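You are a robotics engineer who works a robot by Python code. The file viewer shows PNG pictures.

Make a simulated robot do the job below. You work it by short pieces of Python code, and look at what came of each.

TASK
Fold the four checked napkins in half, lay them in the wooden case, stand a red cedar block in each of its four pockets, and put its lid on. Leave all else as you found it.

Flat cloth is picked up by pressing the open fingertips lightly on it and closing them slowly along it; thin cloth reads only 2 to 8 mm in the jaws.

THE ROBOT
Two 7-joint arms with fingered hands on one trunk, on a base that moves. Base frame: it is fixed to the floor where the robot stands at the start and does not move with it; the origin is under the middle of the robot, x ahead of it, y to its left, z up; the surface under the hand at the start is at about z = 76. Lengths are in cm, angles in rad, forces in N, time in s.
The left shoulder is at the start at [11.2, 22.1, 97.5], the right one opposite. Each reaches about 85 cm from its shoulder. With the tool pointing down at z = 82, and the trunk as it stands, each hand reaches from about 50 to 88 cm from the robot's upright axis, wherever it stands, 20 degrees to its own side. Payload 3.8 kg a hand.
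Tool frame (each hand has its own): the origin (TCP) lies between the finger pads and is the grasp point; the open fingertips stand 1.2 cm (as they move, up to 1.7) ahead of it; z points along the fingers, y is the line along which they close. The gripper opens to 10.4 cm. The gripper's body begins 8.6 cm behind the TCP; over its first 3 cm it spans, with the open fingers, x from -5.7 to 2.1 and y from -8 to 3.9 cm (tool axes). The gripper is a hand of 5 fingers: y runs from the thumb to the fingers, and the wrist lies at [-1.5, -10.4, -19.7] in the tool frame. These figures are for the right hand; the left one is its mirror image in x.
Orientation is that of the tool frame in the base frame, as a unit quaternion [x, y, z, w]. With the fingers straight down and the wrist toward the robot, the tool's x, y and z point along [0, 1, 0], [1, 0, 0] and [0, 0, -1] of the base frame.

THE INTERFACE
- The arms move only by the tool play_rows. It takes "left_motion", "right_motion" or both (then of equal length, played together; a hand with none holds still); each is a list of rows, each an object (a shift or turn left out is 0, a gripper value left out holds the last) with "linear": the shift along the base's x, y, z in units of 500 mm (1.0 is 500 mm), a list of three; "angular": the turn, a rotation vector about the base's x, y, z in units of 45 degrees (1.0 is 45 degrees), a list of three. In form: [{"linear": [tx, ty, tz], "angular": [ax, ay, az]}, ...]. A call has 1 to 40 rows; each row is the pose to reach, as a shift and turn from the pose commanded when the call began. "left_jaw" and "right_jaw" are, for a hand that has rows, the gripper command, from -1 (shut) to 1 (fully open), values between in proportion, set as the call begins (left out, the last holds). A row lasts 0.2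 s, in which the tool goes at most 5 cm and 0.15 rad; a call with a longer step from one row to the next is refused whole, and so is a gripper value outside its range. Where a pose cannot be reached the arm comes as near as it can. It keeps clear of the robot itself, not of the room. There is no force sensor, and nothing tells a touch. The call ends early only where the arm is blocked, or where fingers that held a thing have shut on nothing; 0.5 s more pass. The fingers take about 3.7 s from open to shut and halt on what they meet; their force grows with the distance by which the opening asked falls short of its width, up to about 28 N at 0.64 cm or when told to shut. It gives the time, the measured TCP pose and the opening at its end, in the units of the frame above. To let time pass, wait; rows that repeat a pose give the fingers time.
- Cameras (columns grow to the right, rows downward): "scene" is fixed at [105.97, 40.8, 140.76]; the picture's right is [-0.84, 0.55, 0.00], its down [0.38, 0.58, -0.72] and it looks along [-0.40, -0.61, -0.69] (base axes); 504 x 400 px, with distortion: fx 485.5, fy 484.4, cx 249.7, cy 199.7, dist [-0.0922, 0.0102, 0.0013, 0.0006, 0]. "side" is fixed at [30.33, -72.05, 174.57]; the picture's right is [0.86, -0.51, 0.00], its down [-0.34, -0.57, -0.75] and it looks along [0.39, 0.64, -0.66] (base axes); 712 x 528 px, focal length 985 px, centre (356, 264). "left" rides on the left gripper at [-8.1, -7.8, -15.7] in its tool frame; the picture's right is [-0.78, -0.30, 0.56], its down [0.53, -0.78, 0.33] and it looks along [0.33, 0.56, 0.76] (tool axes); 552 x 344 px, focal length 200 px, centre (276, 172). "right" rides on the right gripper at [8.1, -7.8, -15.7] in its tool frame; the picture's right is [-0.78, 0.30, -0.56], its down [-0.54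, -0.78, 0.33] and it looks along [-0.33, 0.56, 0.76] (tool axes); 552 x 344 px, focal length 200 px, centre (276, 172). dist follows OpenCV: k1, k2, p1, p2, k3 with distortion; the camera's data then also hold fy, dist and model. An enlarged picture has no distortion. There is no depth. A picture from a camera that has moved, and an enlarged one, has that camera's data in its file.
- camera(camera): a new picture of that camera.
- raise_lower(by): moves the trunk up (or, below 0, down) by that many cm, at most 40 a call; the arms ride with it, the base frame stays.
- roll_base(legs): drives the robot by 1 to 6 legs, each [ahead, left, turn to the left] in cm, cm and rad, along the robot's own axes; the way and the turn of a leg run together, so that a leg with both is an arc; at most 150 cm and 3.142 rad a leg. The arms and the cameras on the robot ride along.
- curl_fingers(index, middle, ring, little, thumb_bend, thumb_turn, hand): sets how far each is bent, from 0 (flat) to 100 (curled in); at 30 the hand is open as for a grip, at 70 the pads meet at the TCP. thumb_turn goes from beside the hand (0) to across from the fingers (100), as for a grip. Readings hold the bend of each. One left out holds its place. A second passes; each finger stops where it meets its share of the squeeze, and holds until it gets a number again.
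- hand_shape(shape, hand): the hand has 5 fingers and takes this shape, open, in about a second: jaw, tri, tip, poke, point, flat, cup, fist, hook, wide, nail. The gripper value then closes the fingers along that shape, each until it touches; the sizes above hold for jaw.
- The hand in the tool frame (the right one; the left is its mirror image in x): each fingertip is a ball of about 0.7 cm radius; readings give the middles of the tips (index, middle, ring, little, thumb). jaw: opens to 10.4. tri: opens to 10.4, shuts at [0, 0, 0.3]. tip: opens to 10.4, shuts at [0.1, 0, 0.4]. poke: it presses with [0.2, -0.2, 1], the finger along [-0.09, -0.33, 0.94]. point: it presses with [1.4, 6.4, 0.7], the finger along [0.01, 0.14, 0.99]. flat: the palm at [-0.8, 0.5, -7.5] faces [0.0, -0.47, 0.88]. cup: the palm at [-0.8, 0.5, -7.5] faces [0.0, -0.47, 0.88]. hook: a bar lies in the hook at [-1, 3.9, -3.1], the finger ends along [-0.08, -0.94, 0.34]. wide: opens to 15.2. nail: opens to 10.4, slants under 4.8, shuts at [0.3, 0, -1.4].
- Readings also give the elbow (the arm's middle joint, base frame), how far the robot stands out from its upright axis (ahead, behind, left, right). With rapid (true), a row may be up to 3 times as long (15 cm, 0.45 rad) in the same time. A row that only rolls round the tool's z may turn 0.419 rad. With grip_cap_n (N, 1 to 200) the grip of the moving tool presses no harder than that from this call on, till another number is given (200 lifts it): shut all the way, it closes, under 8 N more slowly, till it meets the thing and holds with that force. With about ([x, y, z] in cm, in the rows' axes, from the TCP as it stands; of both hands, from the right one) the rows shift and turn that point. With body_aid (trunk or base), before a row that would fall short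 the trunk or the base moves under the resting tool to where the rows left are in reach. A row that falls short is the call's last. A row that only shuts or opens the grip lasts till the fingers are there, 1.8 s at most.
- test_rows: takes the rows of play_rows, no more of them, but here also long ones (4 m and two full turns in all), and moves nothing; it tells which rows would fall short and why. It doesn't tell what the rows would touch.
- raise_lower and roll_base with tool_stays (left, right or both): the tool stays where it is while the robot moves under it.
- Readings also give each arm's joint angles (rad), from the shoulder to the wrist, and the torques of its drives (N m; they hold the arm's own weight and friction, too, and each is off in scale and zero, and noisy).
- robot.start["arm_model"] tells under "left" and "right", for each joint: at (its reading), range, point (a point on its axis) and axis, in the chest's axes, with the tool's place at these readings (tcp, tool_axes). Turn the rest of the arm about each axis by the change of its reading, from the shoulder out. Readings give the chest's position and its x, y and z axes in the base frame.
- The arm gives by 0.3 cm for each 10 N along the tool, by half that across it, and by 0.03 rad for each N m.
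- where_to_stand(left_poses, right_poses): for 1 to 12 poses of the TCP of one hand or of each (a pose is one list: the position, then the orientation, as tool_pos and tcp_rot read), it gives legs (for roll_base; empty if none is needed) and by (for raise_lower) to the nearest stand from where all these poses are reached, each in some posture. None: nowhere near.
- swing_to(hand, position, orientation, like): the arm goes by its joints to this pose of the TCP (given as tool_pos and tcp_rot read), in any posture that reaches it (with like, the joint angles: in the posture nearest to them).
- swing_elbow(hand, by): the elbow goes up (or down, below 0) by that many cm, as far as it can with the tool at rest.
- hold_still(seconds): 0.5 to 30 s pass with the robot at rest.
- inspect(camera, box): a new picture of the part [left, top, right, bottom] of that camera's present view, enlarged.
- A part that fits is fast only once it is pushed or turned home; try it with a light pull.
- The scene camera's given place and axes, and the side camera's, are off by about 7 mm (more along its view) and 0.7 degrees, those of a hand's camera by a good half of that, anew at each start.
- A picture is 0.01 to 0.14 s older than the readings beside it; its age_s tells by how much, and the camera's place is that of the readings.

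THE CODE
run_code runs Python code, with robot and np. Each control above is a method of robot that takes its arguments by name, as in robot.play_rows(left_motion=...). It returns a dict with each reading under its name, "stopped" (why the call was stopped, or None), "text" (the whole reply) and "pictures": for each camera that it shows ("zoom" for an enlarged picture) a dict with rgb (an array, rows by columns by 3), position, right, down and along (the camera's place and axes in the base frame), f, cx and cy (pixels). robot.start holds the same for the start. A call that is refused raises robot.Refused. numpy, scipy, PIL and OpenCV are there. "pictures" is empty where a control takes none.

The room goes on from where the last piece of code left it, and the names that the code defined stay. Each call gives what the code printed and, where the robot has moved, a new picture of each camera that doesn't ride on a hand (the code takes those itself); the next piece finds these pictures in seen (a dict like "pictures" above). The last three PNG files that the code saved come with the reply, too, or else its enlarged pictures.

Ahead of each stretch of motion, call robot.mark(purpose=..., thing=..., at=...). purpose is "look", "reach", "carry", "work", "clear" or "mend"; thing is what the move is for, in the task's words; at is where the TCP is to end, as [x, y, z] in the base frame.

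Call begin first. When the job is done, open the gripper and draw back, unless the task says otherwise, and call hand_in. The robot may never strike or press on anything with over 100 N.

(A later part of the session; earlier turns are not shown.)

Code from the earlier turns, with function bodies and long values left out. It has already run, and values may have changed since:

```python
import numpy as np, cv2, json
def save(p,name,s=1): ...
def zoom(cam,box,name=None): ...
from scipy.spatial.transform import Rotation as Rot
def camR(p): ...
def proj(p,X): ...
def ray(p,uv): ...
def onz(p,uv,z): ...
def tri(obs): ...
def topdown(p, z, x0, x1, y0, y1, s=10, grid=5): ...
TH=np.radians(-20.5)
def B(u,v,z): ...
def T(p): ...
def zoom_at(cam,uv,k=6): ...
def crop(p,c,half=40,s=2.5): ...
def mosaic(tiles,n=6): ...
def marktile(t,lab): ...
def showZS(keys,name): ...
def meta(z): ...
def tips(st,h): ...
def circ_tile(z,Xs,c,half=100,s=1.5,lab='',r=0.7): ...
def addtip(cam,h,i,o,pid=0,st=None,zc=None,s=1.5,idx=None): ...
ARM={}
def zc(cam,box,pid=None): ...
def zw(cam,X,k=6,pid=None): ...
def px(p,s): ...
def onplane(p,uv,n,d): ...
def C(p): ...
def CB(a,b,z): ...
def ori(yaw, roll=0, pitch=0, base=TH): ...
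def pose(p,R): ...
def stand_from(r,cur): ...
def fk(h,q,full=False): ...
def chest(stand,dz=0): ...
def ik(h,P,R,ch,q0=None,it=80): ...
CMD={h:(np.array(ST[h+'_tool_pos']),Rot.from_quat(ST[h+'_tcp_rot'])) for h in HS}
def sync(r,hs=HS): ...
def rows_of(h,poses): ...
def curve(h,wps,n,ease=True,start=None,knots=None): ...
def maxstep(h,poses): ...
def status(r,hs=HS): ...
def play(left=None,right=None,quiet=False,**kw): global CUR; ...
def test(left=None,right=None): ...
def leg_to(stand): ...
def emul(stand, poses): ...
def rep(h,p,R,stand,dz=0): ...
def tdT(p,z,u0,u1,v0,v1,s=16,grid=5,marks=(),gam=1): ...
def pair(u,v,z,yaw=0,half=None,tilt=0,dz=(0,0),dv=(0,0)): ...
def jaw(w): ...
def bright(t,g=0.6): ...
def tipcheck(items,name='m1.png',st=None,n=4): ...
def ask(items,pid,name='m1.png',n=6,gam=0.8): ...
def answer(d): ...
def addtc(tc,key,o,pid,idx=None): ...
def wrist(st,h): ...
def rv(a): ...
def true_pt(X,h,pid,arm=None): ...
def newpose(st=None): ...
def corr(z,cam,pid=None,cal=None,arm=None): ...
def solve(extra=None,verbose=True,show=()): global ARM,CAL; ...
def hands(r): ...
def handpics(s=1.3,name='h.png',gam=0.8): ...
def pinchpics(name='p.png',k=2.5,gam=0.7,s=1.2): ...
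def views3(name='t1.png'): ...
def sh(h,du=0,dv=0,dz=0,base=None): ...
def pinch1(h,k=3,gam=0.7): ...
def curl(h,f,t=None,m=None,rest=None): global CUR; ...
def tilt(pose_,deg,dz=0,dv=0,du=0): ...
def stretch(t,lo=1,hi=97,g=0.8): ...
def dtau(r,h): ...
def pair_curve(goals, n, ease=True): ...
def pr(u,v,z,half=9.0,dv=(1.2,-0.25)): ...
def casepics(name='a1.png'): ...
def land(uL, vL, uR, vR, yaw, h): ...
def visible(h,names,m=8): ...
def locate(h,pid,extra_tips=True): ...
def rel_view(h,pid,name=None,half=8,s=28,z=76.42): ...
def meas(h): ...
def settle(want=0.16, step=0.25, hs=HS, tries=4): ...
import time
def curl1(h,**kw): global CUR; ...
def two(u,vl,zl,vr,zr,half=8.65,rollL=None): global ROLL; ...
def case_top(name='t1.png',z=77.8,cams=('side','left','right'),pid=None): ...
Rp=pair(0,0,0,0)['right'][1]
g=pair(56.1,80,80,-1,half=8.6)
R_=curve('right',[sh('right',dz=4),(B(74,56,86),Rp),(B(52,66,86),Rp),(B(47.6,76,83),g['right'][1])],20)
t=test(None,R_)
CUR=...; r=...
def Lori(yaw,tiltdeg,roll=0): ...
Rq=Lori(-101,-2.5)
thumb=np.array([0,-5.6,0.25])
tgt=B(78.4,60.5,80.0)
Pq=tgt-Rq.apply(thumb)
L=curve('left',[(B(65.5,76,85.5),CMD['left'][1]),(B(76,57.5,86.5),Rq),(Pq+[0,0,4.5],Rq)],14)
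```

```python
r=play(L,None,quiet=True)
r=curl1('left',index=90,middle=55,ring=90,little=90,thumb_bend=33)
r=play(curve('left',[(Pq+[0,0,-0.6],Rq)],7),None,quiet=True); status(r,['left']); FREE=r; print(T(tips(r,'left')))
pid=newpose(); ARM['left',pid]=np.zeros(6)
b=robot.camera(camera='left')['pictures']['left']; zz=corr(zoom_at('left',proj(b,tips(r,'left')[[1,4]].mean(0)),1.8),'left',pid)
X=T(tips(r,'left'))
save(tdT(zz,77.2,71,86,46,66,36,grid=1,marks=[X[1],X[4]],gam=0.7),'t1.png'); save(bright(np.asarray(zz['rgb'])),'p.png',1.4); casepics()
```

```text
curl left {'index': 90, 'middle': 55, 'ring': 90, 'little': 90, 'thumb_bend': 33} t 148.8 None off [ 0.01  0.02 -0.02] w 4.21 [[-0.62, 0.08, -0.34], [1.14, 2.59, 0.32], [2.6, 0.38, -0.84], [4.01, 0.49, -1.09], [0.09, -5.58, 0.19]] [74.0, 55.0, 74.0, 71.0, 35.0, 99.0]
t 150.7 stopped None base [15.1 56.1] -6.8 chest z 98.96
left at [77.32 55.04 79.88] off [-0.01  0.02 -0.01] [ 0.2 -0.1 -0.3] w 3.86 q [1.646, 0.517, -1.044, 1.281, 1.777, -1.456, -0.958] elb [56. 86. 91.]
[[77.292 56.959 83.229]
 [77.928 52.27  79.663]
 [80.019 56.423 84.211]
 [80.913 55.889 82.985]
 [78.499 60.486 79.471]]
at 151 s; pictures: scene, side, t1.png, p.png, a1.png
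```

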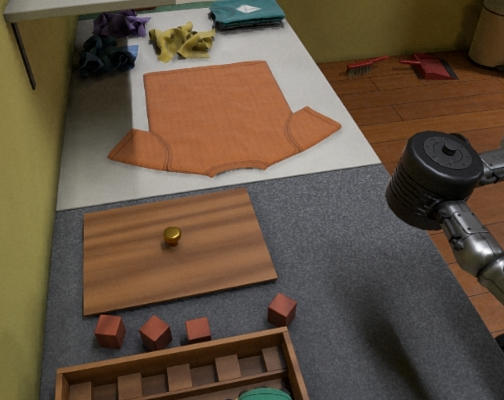

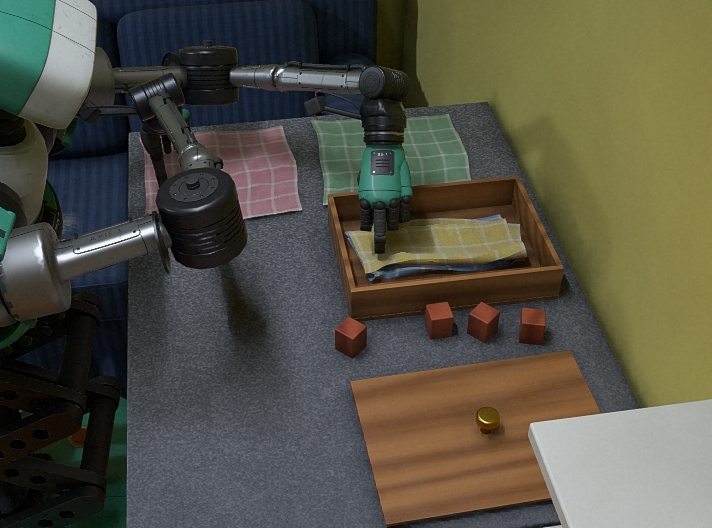

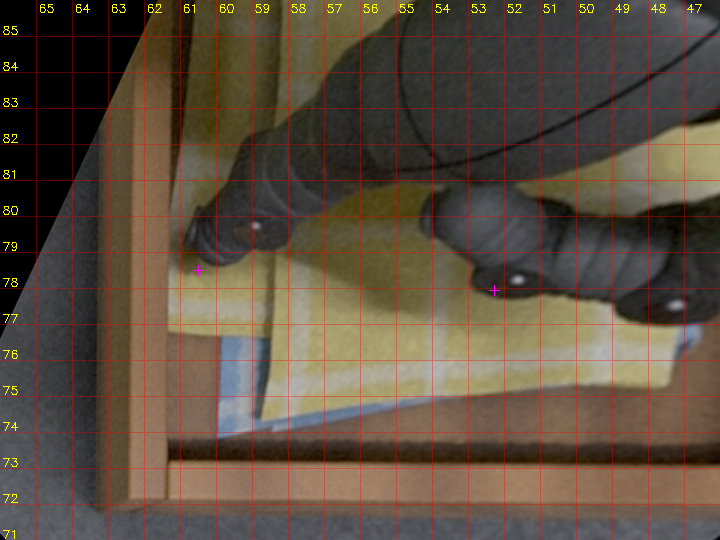

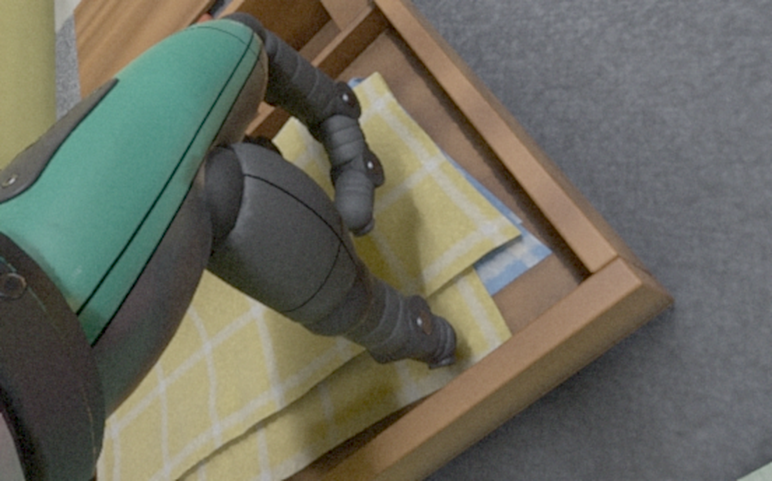

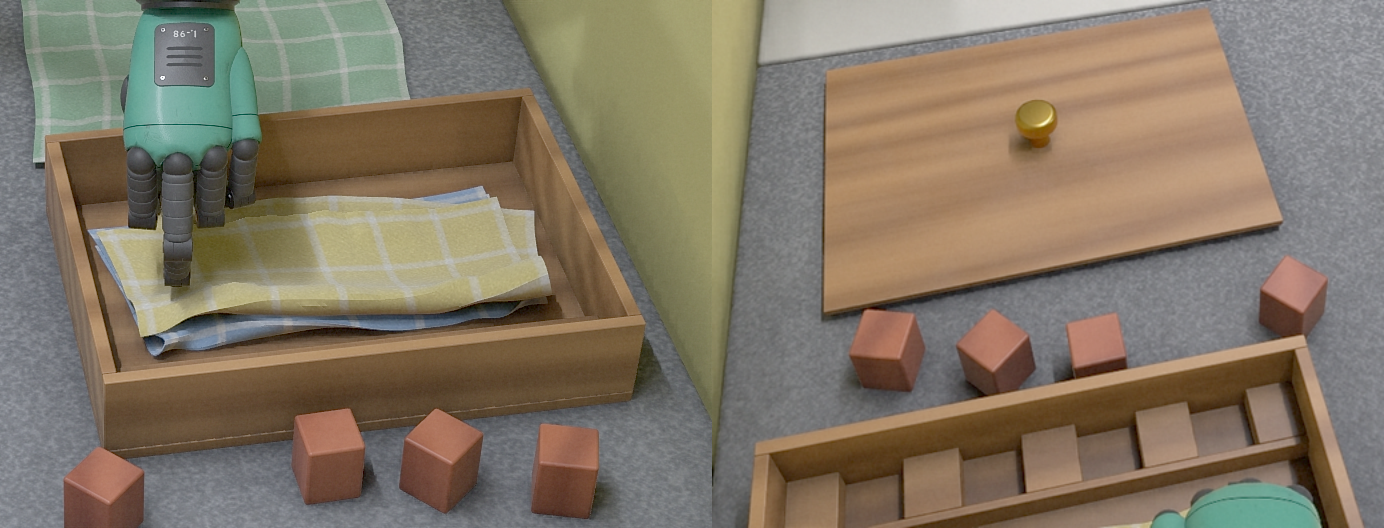

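```python
r=play(curve('left',[sh('left',dv=0.3,dz=-1.0),sh('left',dv=0.3,dz=-1.85)],6),None,quiet=True); status(r,['left']); dtau(r,'left')
def qview(name='t1.png'):
    b=robot.camera(camera='left')['pictures']['left']; X=tips(CUR,'left'); zz=corr(zoom_at('left',proj(b,X[[1,4]].mean(0)),1.8),'left'); X=T(X)
    a=tdT(zz,77.2,71,86,46,66,30,grid=1,marks=[X[1],X[4]],gam=0.7)
    c=tdT(zc('side',[310,150,590,340]),77.6,70,104,42,66,450/34.,grid=2,gam=0.8)
    save(np.hstack([a,c[:a.shape[0]] if c.shape[0]>=a.shape[0] else np.pad(c,((0,a.shape[0]-c.shape[0]),(0,0),(0,0)))]),name,1.3)
off=r['left_tool_pos'][2]-CMD['left'][0][2]
if off>0.06:
    r=curl1('left',middle=63); dtau(r,'left'); time.sleep(0.6)
qview()
```

```text
t 152.3 stopped None base [15.1 56.1] -6.8 chest z 98.95
left at [77.37 55.31 78.29] off [ 0.04 -0.01  0.25] [-0.1 -0.2 -0.3] w 4.26 q [1.637, 0.536, -1.082, 1.286, 1.796, -1.415, -0.986] elb [56. 86. 91.]
   dtau [-2.12 -0.39 -1.7  -0.96 -0.48 -0.35 -0.1 ] tips z [82.11 78.02 82.77 83.03 77.85]
curl left {'middle': 63} t 153.2 None off [ 0.02 -0.06  0.24] w 4.26 [[-0.34, -1.66, -3.9], [1.12, 1.63, 0.29], [2.38, -1.72, -4.42], [3.41, -1.49, -4.8], [0.09, -5.58, 0.19]] [90.0, 63.0, 90.0, 90.0, 35.0, 99.0]
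   dtau [-1.46  0.09 -1.66 -0.91 -0.49 -0.48 -0.06] tips z [82.1  78.07 82.63 83.02 77.84]
at 153 s; pictures: scene, side, t1.png
```

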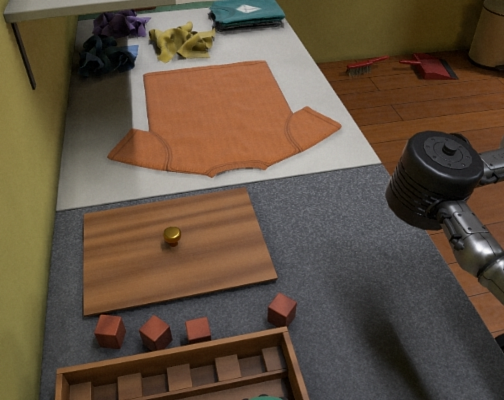

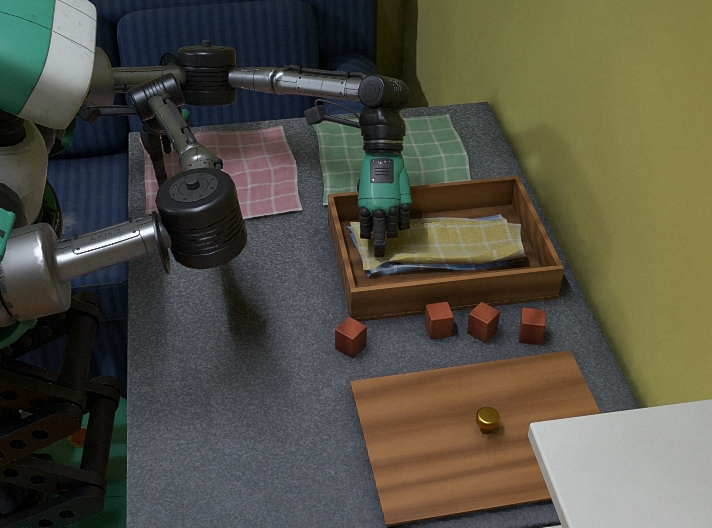

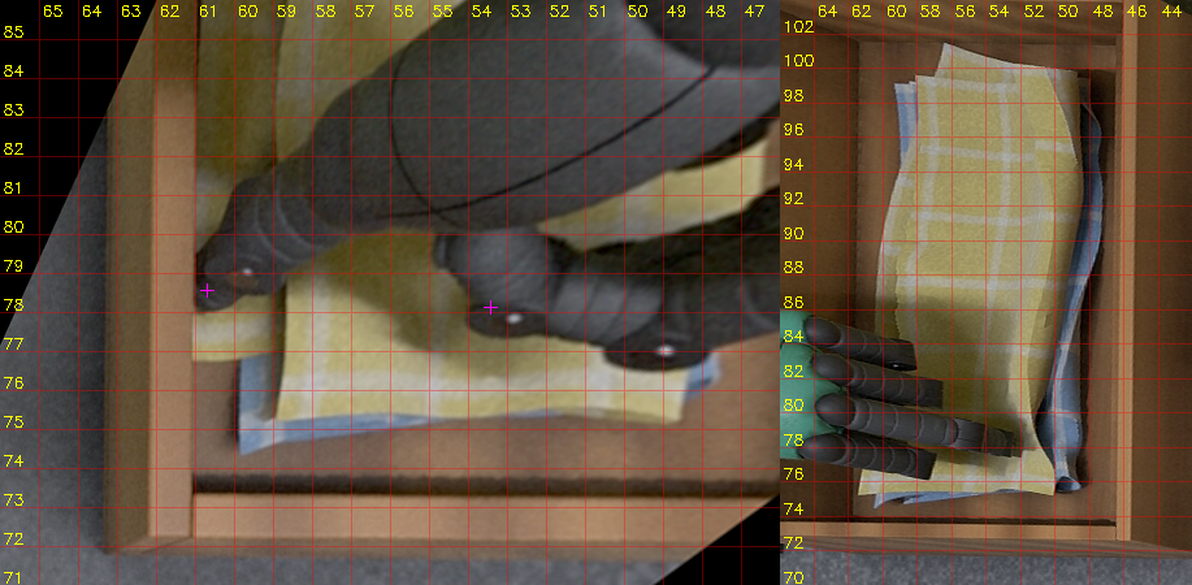

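```python
b=robot.camera(camera='left')['pictures']['left']; zz=corr(zoom_at('left',proj(b,tips(CUR,'left')[[1,4]].mean(0)),2.2),'left')
za=zc('side',[335,195,455,295]); zs=zc('scene',[190,350,300,400])
save(bright(np.asarray(zz['rgb']),.7),'p.png',1.7); save(bright(np.asarray(za['rgb']),.7),'a1.png',1.3)
```

```text
at 153 s; pictures: p.png, a1.png
```

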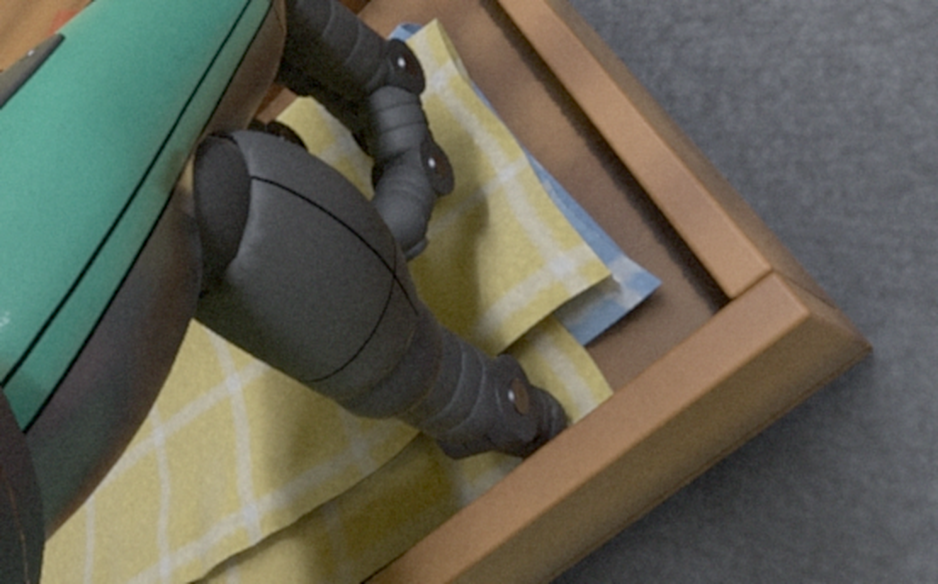

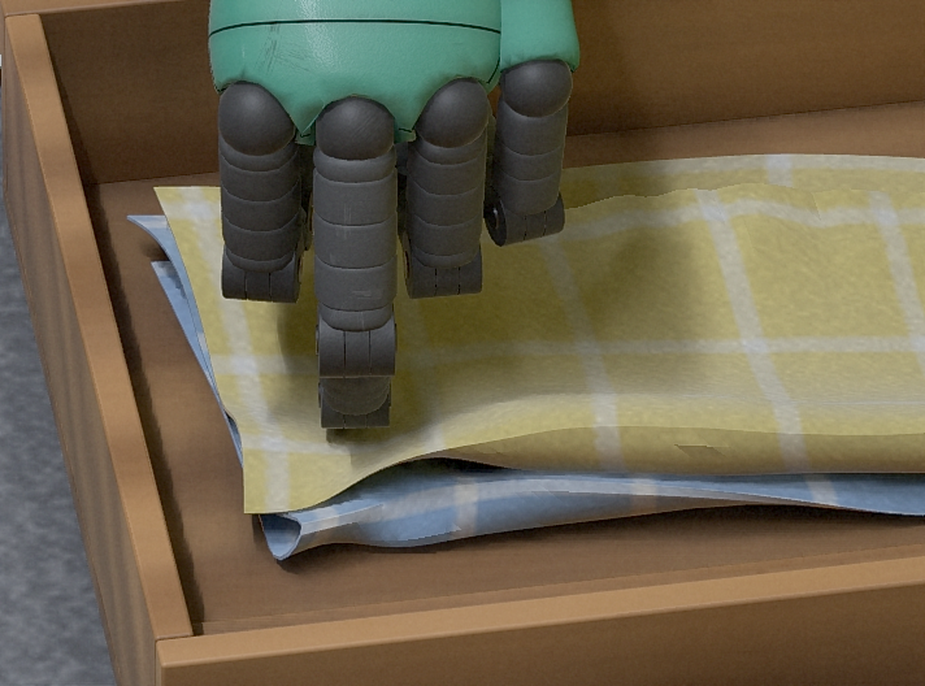

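```python
r=curl1('left',middle=54); time.sleep(0.6); qview('t0.png')
r=play(curve('left',[sh('left',dz=2.0,dv=-0.2),sh('left',dz=4.2,dv=-1.5,du=1.5)],6),None,quiet=True)
r=curl1('left',middle=52,thumb_bend=58)
Rq=Lori(-101,0.5); mid=np.array([1.12,3.0,0.38])
def at_mid(u_,v_,z_): return (B(u_,v_,z_)-Rq.apply(mid),Rq)
r=play(curve('left',[at_mid(81.5,48.5,81.6)],6),None,quiet=True); status(r,['left']); FREE=r; print(T(tips(r,'left')))
b=robot.camera(camera='left')['pictures']['left']; zz=corr(zoom_at('left',proj(b,tips(CUR,'left')[[1,4]].mean(0)),1.8),'left')
save(bright(np.asarray(zz['rgb']),.7),'p.png',1.5)
za=zc('side',[335,195,455,295]); save(bright(np.asarray(za['rgb']),.7),'a1.png',1.2)
```

```text
curl left {'middle': 54} t 154.2 None off [0.05 0.02 0.21] w 4.23 [[-0.34, -1.66, -3.9], [1.08, 2.52, 0.25], [2.38, -1.72, -4.42], [3.41, -1.49, -4.8], [0.09, -5.58, 0.19]] [90.0, 56.0, 90.0, 90.0, 35.0, 99.0]
curl left {'middle': 52, 'thumb_bend': 58} t 156.6 None off [-0.03  0.05 -0.02] w 2.83 [[-0.34, -1.66, -3.9], [1.13, 3.09, 0.4], [2.38, -1.72, -4.42], [3.41, -1.49, -4.8], [-0.2, -2.56, 0.33]] [90.0, 52.0, 90.0, 90.0, 57.0, 99.0]
t 158.4 stopped None base [15.1 56.1] -6.8 chest z 98.94
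left at [81.02 51.66 81.97] off [ 0.05  0.   -0.04] [ 0.  -0.3  0.1] w 2.81 q [1.785, 0.309, -1.093, 0.967, 1.745, -1.499, -1.021] elb [58. 80. 95.]
[[80.973 53.316 85.884]
 [81.547 48.411 81.546]
 [83.651 52.854 86.42 ]
 [84.616 52.43  86.803]
 [81.312 54.21  81.664]]
at 158 s; pictures: scene, side, t0.png, p.png, a1.png
```

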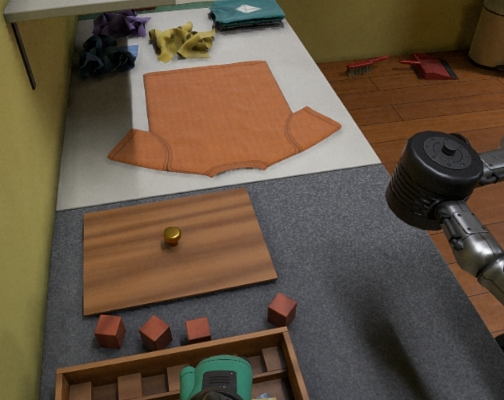

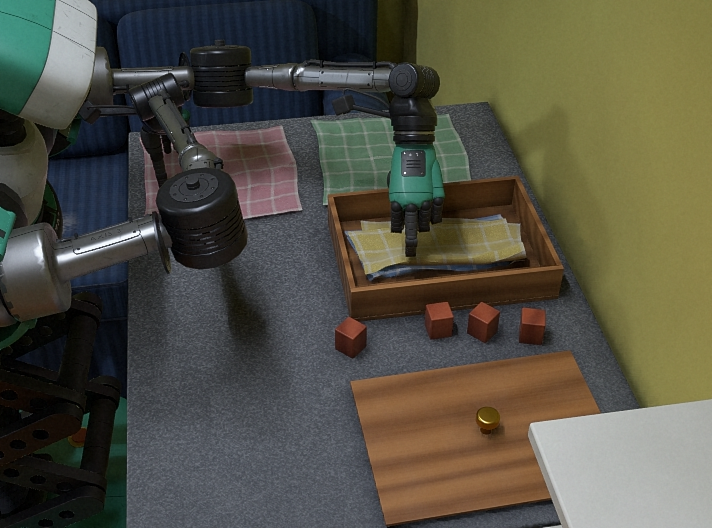

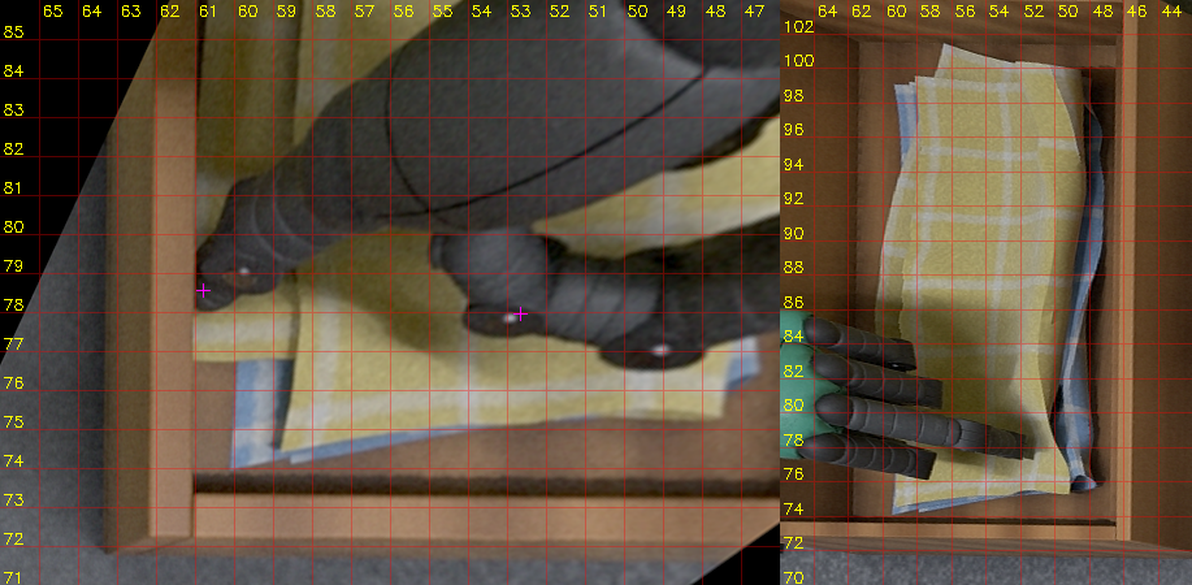

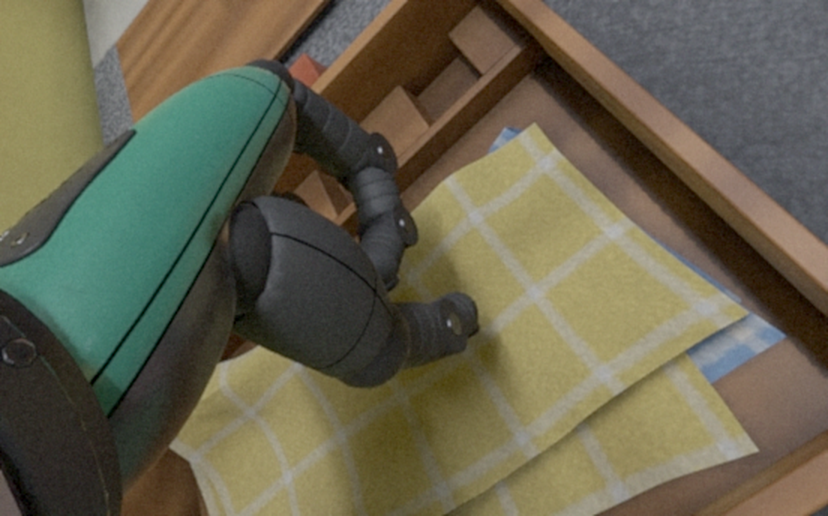

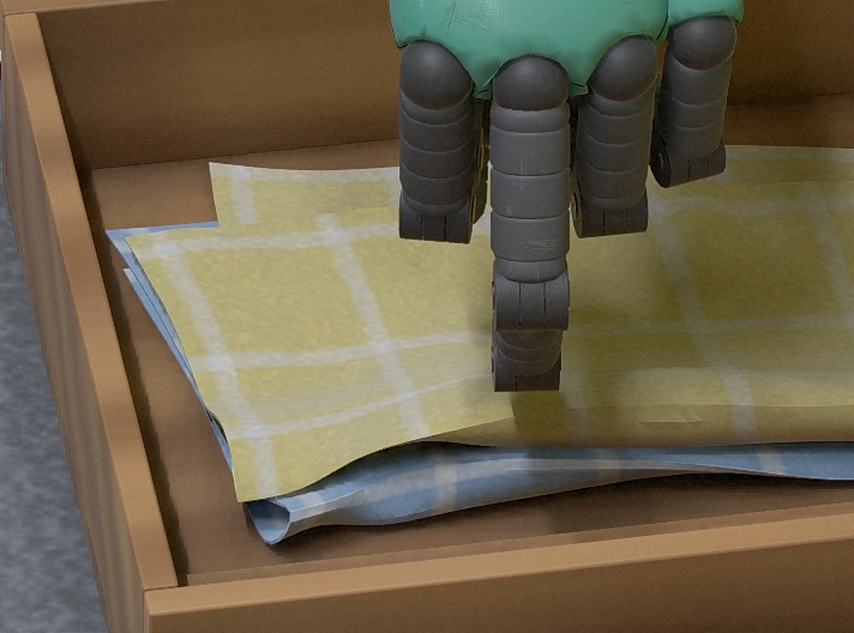

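```python
r=play(curve('left',[at_mid(81.5,48.7,80.5),at_mid(81.7,50.2,79.5),at_mid(81.8,50.6,78.6),at_mid(81.8,50.6,77.68)],9),None,quiet=True); status(r,['left']); dtau(r,'left'); time.sleep(0.4)
def lview():
    b=robot.camera(camera='left')['pictures']['left']; zz=corr(zoom_at('left',proj(b,tips(CUR,'left')[[1,4]].mean(0)+B(-1,2,0)),1.6),'left'); return bright(np.asarray(zz['rgb']),.7)
ims=[lview()]; za=zc('side',[335,195,455,295]); sims=[bright(np.asarray(za['rgb']),.7)]
r=curl1('left',thumb_bend=40); dtau(r,'left'); time.sleep(0.8)
ims.append(lview()); sims.append(bright(np.asarray(zc('side',[335,195,455,295])['rgb']),.7))
save(np.hstack(ims),'p.png',1.25); save(np.hstack(sims),'a1.png',1.0)
```

```text
t 160.4 stopped None base [15.1 56.1] -6.8 chest z 99.1
left at [81.3  53.69 78.3 ] off [ 0.02 -0.06  0.21] [-0.3 -0.4  0.2] w 2.83 q [1.719, 0.365, -1.114, 0.995, 1.751, -1.456, -1.08] elb [57. 81. 93.]
   dtau [-3.01  0.07 -1.55 -0.54 -0.48 -0.39  0.01] tips z [82.2  77.95 82.74 83.13 77.98]
curl left {'thumb_bend': 40} t 161.3 None off [ 0.04 -0.09  0.16] w 3.66 [[-0.34, -1.66, -3.9], [1.05, 3.04, 0.35], [2.38, -1.72, -4.42], [3.41, -1.49, -4.8], [-0.07, -4.73, 0.27]] [90.0, 53.0, 90.0, 90.0, 43.0, 100.0]
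   dtau [-2.56  0.51 -1.57 -0.72 -0.57 -0.41 -0.05] tips z [82.15 77.9  82.7  83.09 77.99]
at 161 s; pictures: scene, side, p.png, a1.png
```

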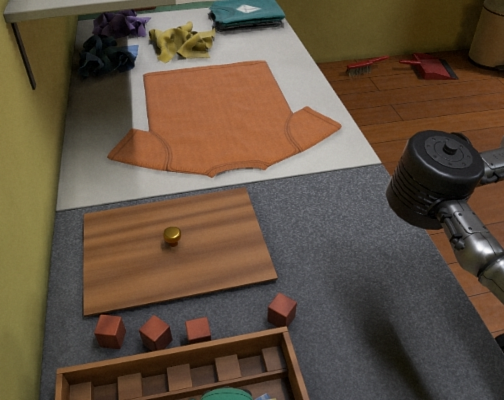

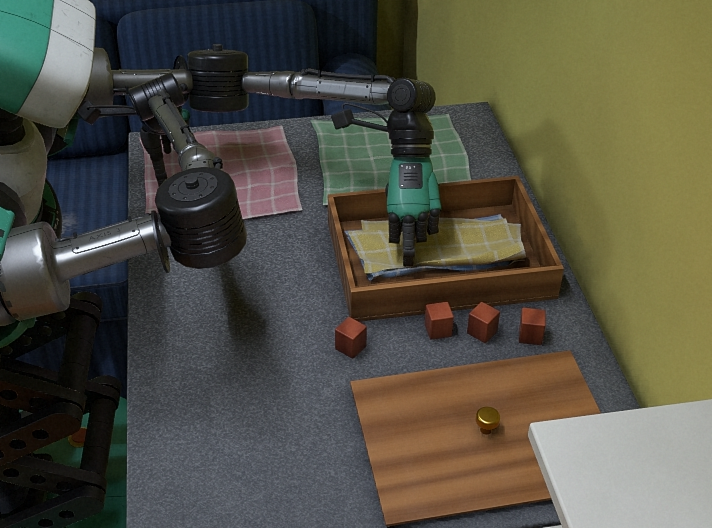

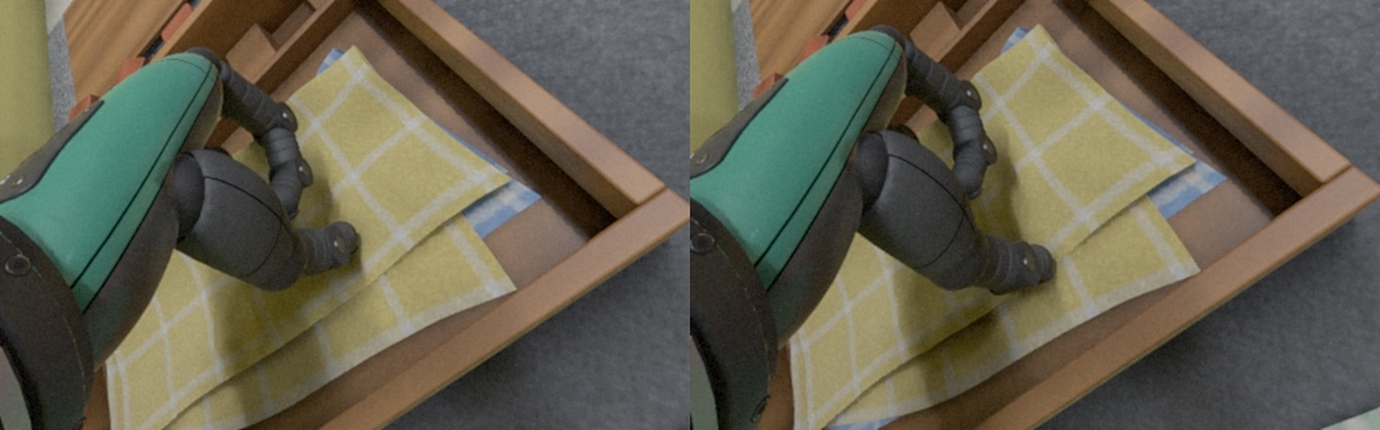

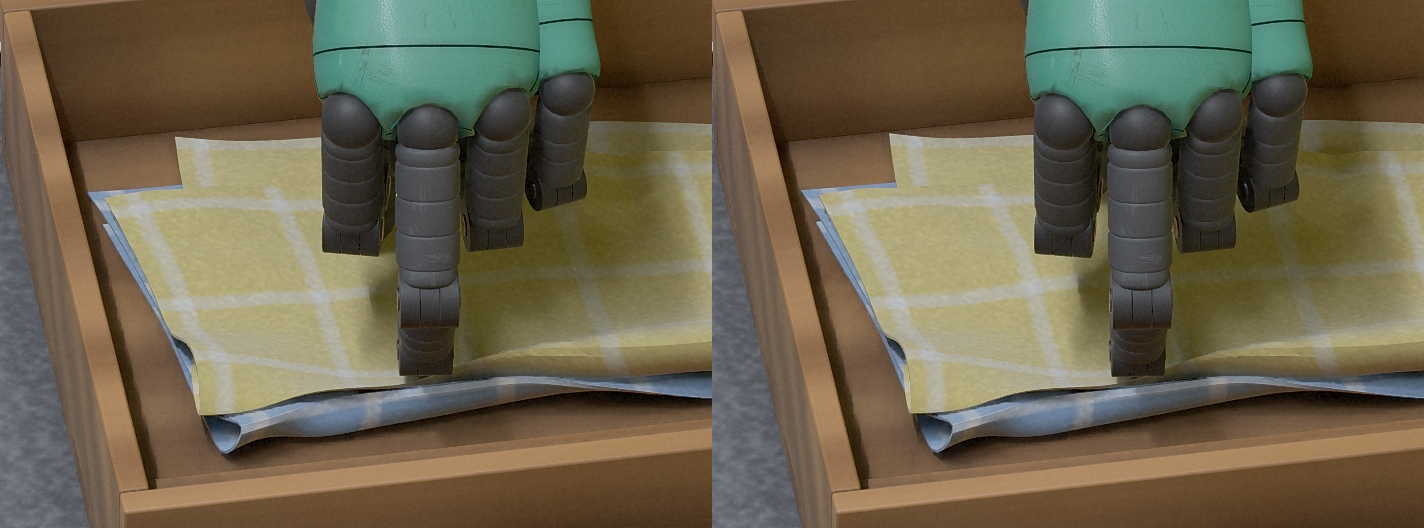

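```python
mid=np.array([1.12,3.45,0.36]); thumb=np.array([0.05,-5.58,0.2])
from scipy.optimize import brentq
def dzf(t): 
    R=Lori(-29,t,10); return (R.apply(mid)-R.apply(thumb))[2]-0.12
tl=brentq(dzf,-15,15); Rq=Lori(-29,tl,10); print(tl)
def at_th(u_,v_,z_): return (B(u_,v_,z_)-Rq.apply(thumb),Rq)
p_=at_th(78.2,60.2,77.85); print('tcp',T(p_[0]),'mid',T(p_[0]+Rq.apply(mid)),'little knuckle',T(p_[0]+Rq.apply([4.3,2,-2])),'thumb shaft',T(p_[0]+Rq.apply([0,-5.6,-4.5])))
up=sh('left',dz=6.5,dv=-0.5)
L=curve('left',[sh('left',dz=3),up],5); L+=curve('left',[at_th(78.2,59.8,84.3)],14,start=up); print(maxstep('left',L)); t=test(L+[p_]); print(t[:200])
if t.startswith('every'):
    r=play(L,None,quiet=True)
    r=curl1('left',middle=49,thumb_bend=33)
    r=play(curve('left',[at_th(78.2,60.1,79.6)],7),None,quiet=True); status(r,['left']); FREE=r; print(T(tips(r,'left')))
    qview(); save(lview(),'p.png',1.5); casepics()
```

```text
-0.5911963809216676
tcp [83.033 57.414 78.095] mid [86.615 56.753 77.97 ] little knuckle [86.647 59.851 80.831] thumb shaft [77.721 59.476 82.469]
(np.float64(1.71), 0.119)
every row is in reach
left fingertips at the last pose, as now bent (base frame): [[96.0, 25.3, 81.8], [100.7, 23.2, 78.0], [98.0, 27.1, 82.8], [98.8, 27.5, 83.3], [94.9, 28.3, 77.7]]
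curl left {'middle': 49, 'thumb_bend': 33} t 166.4 None off [ 0.05  0.01 -0.05] w 4.28 [[-0.34, -1.66, -3.9], [1.11, 3.38, 0.43], [2.38, -1.72, -4.42], [3.41, -1.49, -4.8], [0.05, -5.58, 0.27]] [90.0, 49.0, 90.0, 90.0, 33.0, 98.0]
t 168.2 stopped None base [15.1 56.1] -6.8 chest z 99.02
left at [83.1  57.33 79.79] off [ 0.07  0.02 -0.05] [ 0.2 -0.2 -0.2] w 4.28 q [1.789, 0.627, -1.332, 1.637, 0.958, -1.264, 0.571] elb [55. 88. 95.]
[[81.113 57.271 83.547]
 [86.626 56.7   79.606]
 [82.313 59.561 84.542]
 [82.97  60.277 85.102]
 [78.287 60.146 79.465]]
at 168 s; pictures: scene, side, t1.png, p.png, a1.png
```

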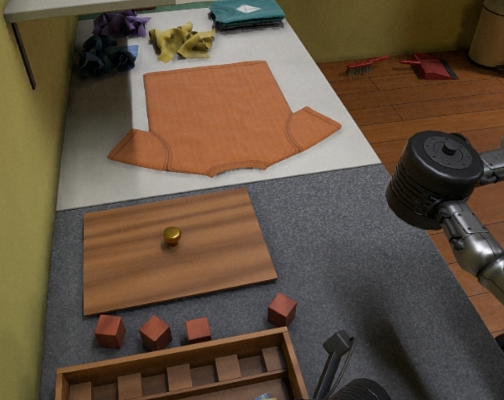

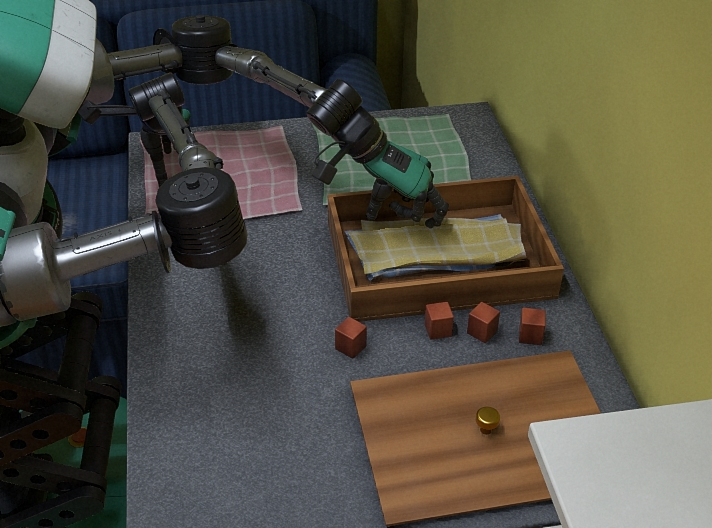

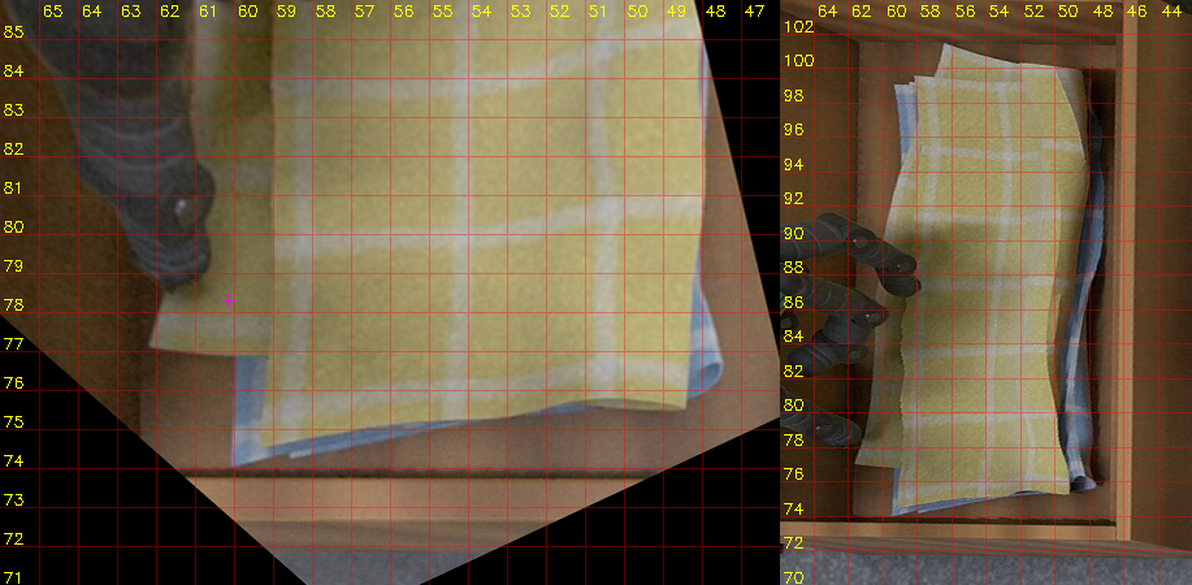

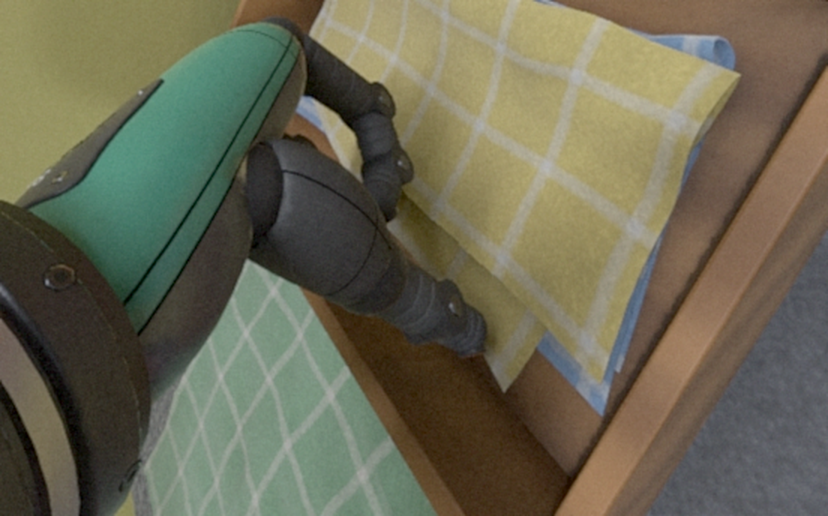

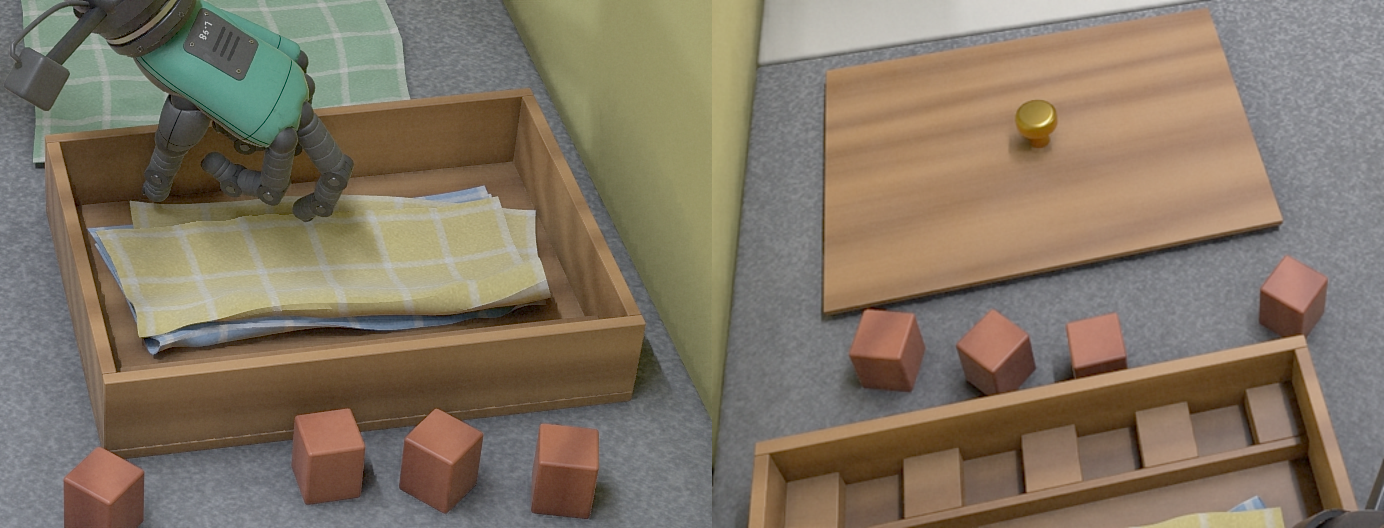

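```python
import inspect as _i
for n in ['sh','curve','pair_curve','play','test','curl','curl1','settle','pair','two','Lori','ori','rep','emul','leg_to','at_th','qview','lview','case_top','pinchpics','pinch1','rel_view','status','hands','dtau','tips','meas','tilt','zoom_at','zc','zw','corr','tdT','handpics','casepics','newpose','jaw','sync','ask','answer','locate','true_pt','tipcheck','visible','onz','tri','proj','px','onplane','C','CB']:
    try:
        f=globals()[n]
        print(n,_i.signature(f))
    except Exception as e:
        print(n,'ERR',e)
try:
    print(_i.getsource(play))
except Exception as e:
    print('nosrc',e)
status()
```

```text
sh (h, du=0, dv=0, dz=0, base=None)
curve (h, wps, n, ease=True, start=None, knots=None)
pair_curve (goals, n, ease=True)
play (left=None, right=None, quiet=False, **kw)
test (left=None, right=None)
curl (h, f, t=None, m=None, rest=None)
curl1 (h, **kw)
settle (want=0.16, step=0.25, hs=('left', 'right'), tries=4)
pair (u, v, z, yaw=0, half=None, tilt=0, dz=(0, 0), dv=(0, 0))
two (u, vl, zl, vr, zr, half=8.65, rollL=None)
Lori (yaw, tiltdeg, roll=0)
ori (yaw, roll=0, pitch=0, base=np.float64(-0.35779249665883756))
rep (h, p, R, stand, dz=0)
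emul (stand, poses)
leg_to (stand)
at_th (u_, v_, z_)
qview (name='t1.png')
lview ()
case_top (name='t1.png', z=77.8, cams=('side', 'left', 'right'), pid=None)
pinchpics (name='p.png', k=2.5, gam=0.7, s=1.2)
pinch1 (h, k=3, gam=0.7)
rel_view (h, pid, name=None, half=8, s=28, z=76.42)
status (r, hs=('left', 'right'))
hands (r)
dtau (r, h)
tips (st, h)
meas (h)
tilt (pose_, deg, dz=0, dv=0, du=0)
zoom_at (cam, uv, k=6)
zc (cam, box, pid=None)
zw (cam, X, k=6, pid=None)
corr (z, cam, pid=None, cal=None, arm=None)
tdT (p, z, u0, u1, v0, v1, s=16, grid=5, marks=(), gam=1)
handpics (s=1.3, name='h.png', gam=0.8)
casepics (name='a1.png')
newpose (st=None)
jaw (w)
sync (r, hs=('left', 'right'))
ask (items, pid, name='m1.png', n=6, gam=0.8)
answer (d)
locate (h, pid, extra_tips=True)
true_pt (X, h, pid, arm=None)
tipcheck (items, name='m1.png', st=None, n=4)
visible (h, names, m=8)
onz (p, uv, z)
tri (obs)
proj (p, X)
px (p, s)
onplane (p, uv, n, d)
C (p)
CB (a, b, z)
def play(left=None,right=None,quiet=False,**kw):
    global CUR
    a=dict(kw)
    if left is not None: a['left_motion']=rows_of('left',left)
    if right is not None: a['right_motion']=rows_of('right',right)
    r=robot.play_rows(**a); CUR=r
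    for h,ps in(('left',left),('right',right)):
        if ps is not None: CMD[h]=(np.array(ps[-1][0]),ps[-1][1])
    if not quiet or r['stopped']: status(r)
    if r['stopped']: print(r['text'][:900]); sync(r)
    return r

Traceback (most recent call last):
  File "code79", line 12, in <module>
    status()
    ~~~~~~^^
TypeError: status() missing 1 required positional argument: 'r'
at 168 s; pictures: none, as the robot has not moved
```

```python
status(CUR); hands(CUR)
qview('t1.png'); casepics('a1.png')
a=bright(np.asarray(robot.camera(camera='side')['pictures']['side']['rgb']),.8); b=bright(np.asarray(robot.camera(camera='scene')['pictures']['scene']['rgb']),.8)
save(np.hstack([a,cv2.resize(b,(int(b.shape[1]*a.shape[0]/b.shape[0]),a.shape[0]))]),'o.png',1.2)
```

```text
t 168.2 stopped None base [15.1 56.1] -6.8 chest z 99.02
left at [83.1  57.33 79.79] off [ 0.07  0.02 -0.05] [ 0.2 -0.2 -0.2] w 4.28 q [1.789, 0.627, -1.332, 1.637, 0.958, -1.264, 0.571] elb [55. 88. 95.]
right at [47.64 79.69 78.8 ] off [0.04 0.09 0.  ] [0.1 0.  0.1] w 8.81 q [2.054, -0.133, -1.618, 1.765, 1.489, -0.84, 0.295] elb [ 53.  36. 101.]
left [[-0.34, -1.66, -3.9], [1.11, 3.38, 0.43], [2.38, -1.72, -4.42], [3.41, -1.49, -4.8], [0.05, -5.58, 0.27]] [90.0, 49.0, 90.0, 90.0, 33.0, 98.0] [16.5, 0.47, 7.54, 1.96, -0.36, 0.72, -0.14]
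right [[0.58, 5.02, 0.39], [-1.13, 4.99, 0.41], [-2.76, 5.01, 0.0], [-4.37, 5.1, -1.57], [-0.02, -5.07, 0.17]] [37.0, 37.0, 37.0, 37.0, 36.0, 98.0] [10.8, 1.07, 8.71, -0.84, -0.2, 0.77, -0.05]
at 168 s; pictures: t1.png, a1.png, o.png
```

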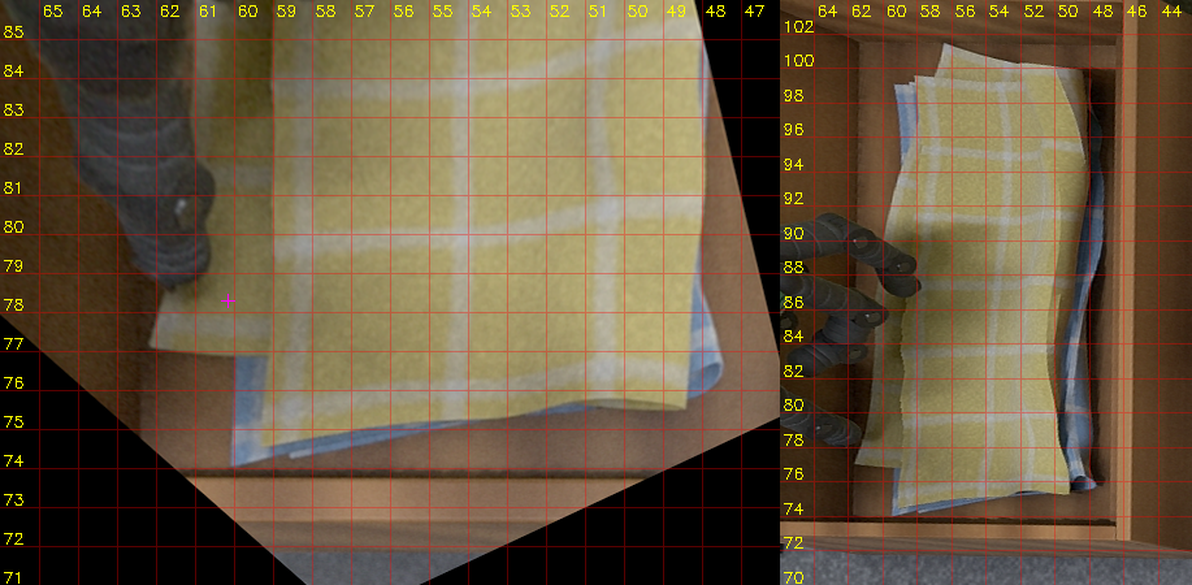

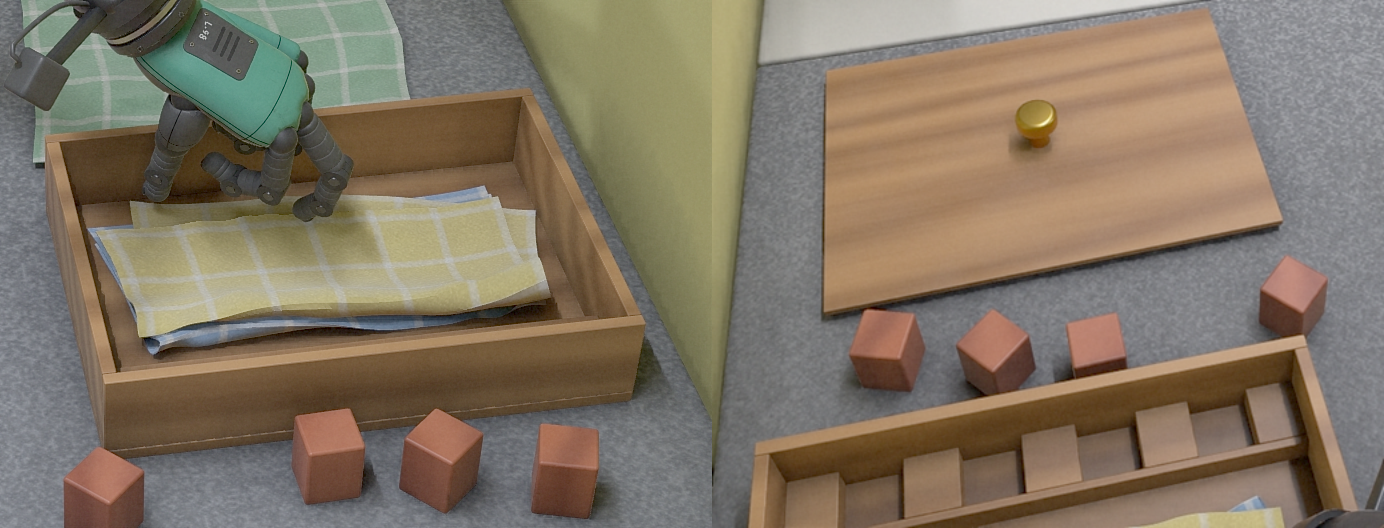

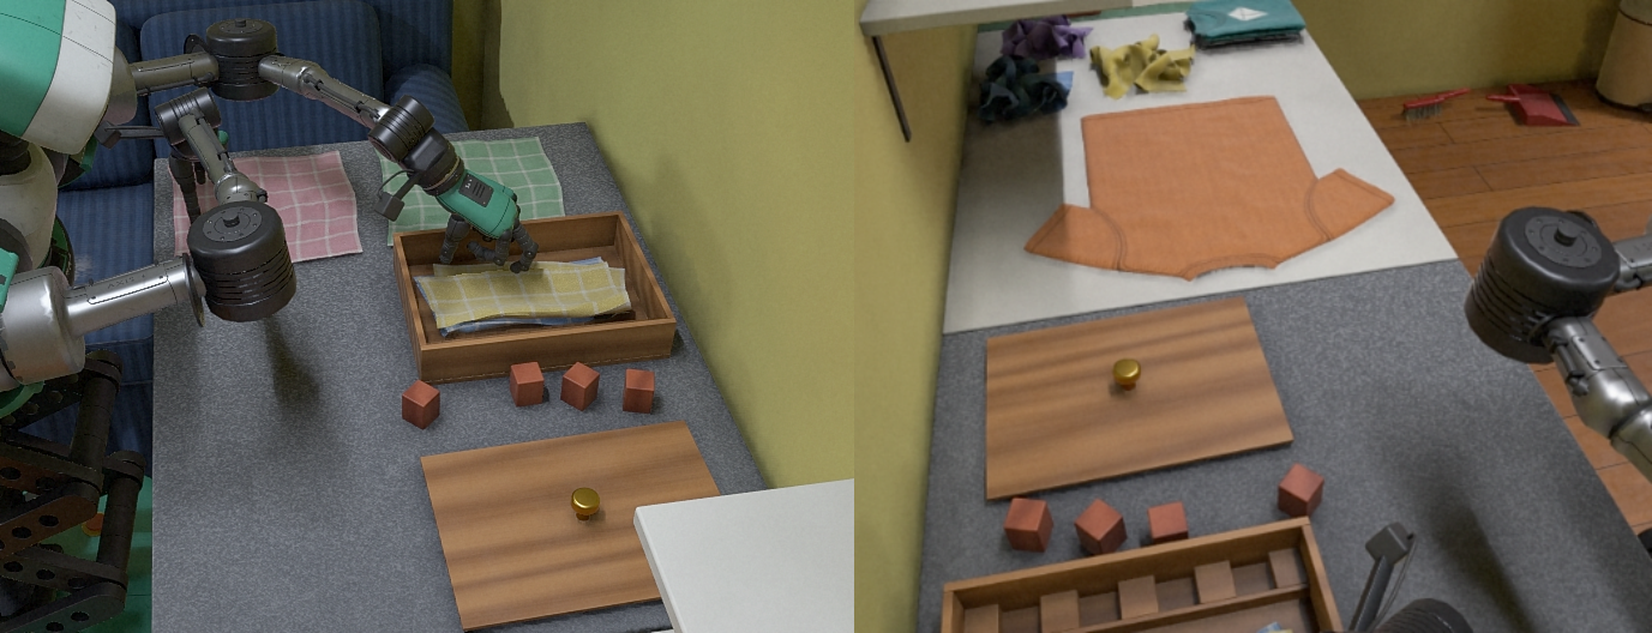

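```python
robot.mark(purpose='mend',thing='yellow napkin',at=list(at_th(78.2,60.4,77.65)[0]))
r=play(left=curve('left',[at_th(78.2,60.4,77.65)],4)+[at_th(78.2,60.4,77.65)]); dtau(r,'left')
print(np.round(T(tips(CUR,'left')),2))
a=lview(); 
save(a,'l1.png'); qview('t1.png')
```

```text
t 169.2 stopped None base [15.1 56.1] -6.8 chest z 99.04
left at [83.02 57.56 78.15] off [-0.01 -0.05  0.26] [ 0.1 -0.3 -0.2] w 4.28 q [1.758, 0.639, -1.34, 1.646, 0.93, -1.237, 0.579] elb [55. 89. 94.]
right at [47.59 79.67 78.84] off [-0.01  0.07  0.04] [ 0.1 -0.1  0.1] w 8.81 q [2.054, -0.133, -1.62, 1.765, 1.489, -0.84, 0.295] elb [ 53.  36. 101.]
   dtau [-2.56  0.59 -1.61 -0.6   0.22 -0.31 -0.05] tips z [81.9  77.97 82.9  83.46 77.81]
[[81.02 57.5  81.9 ]
 [86.54 56.92 77.97]
 [82.22 59.79 82.9 ]
 [82.88 60.51 83.46]
 [78.2  60.37 77.81]]
at 169 s; pictures: scene, side, l1.png, t1.png
```

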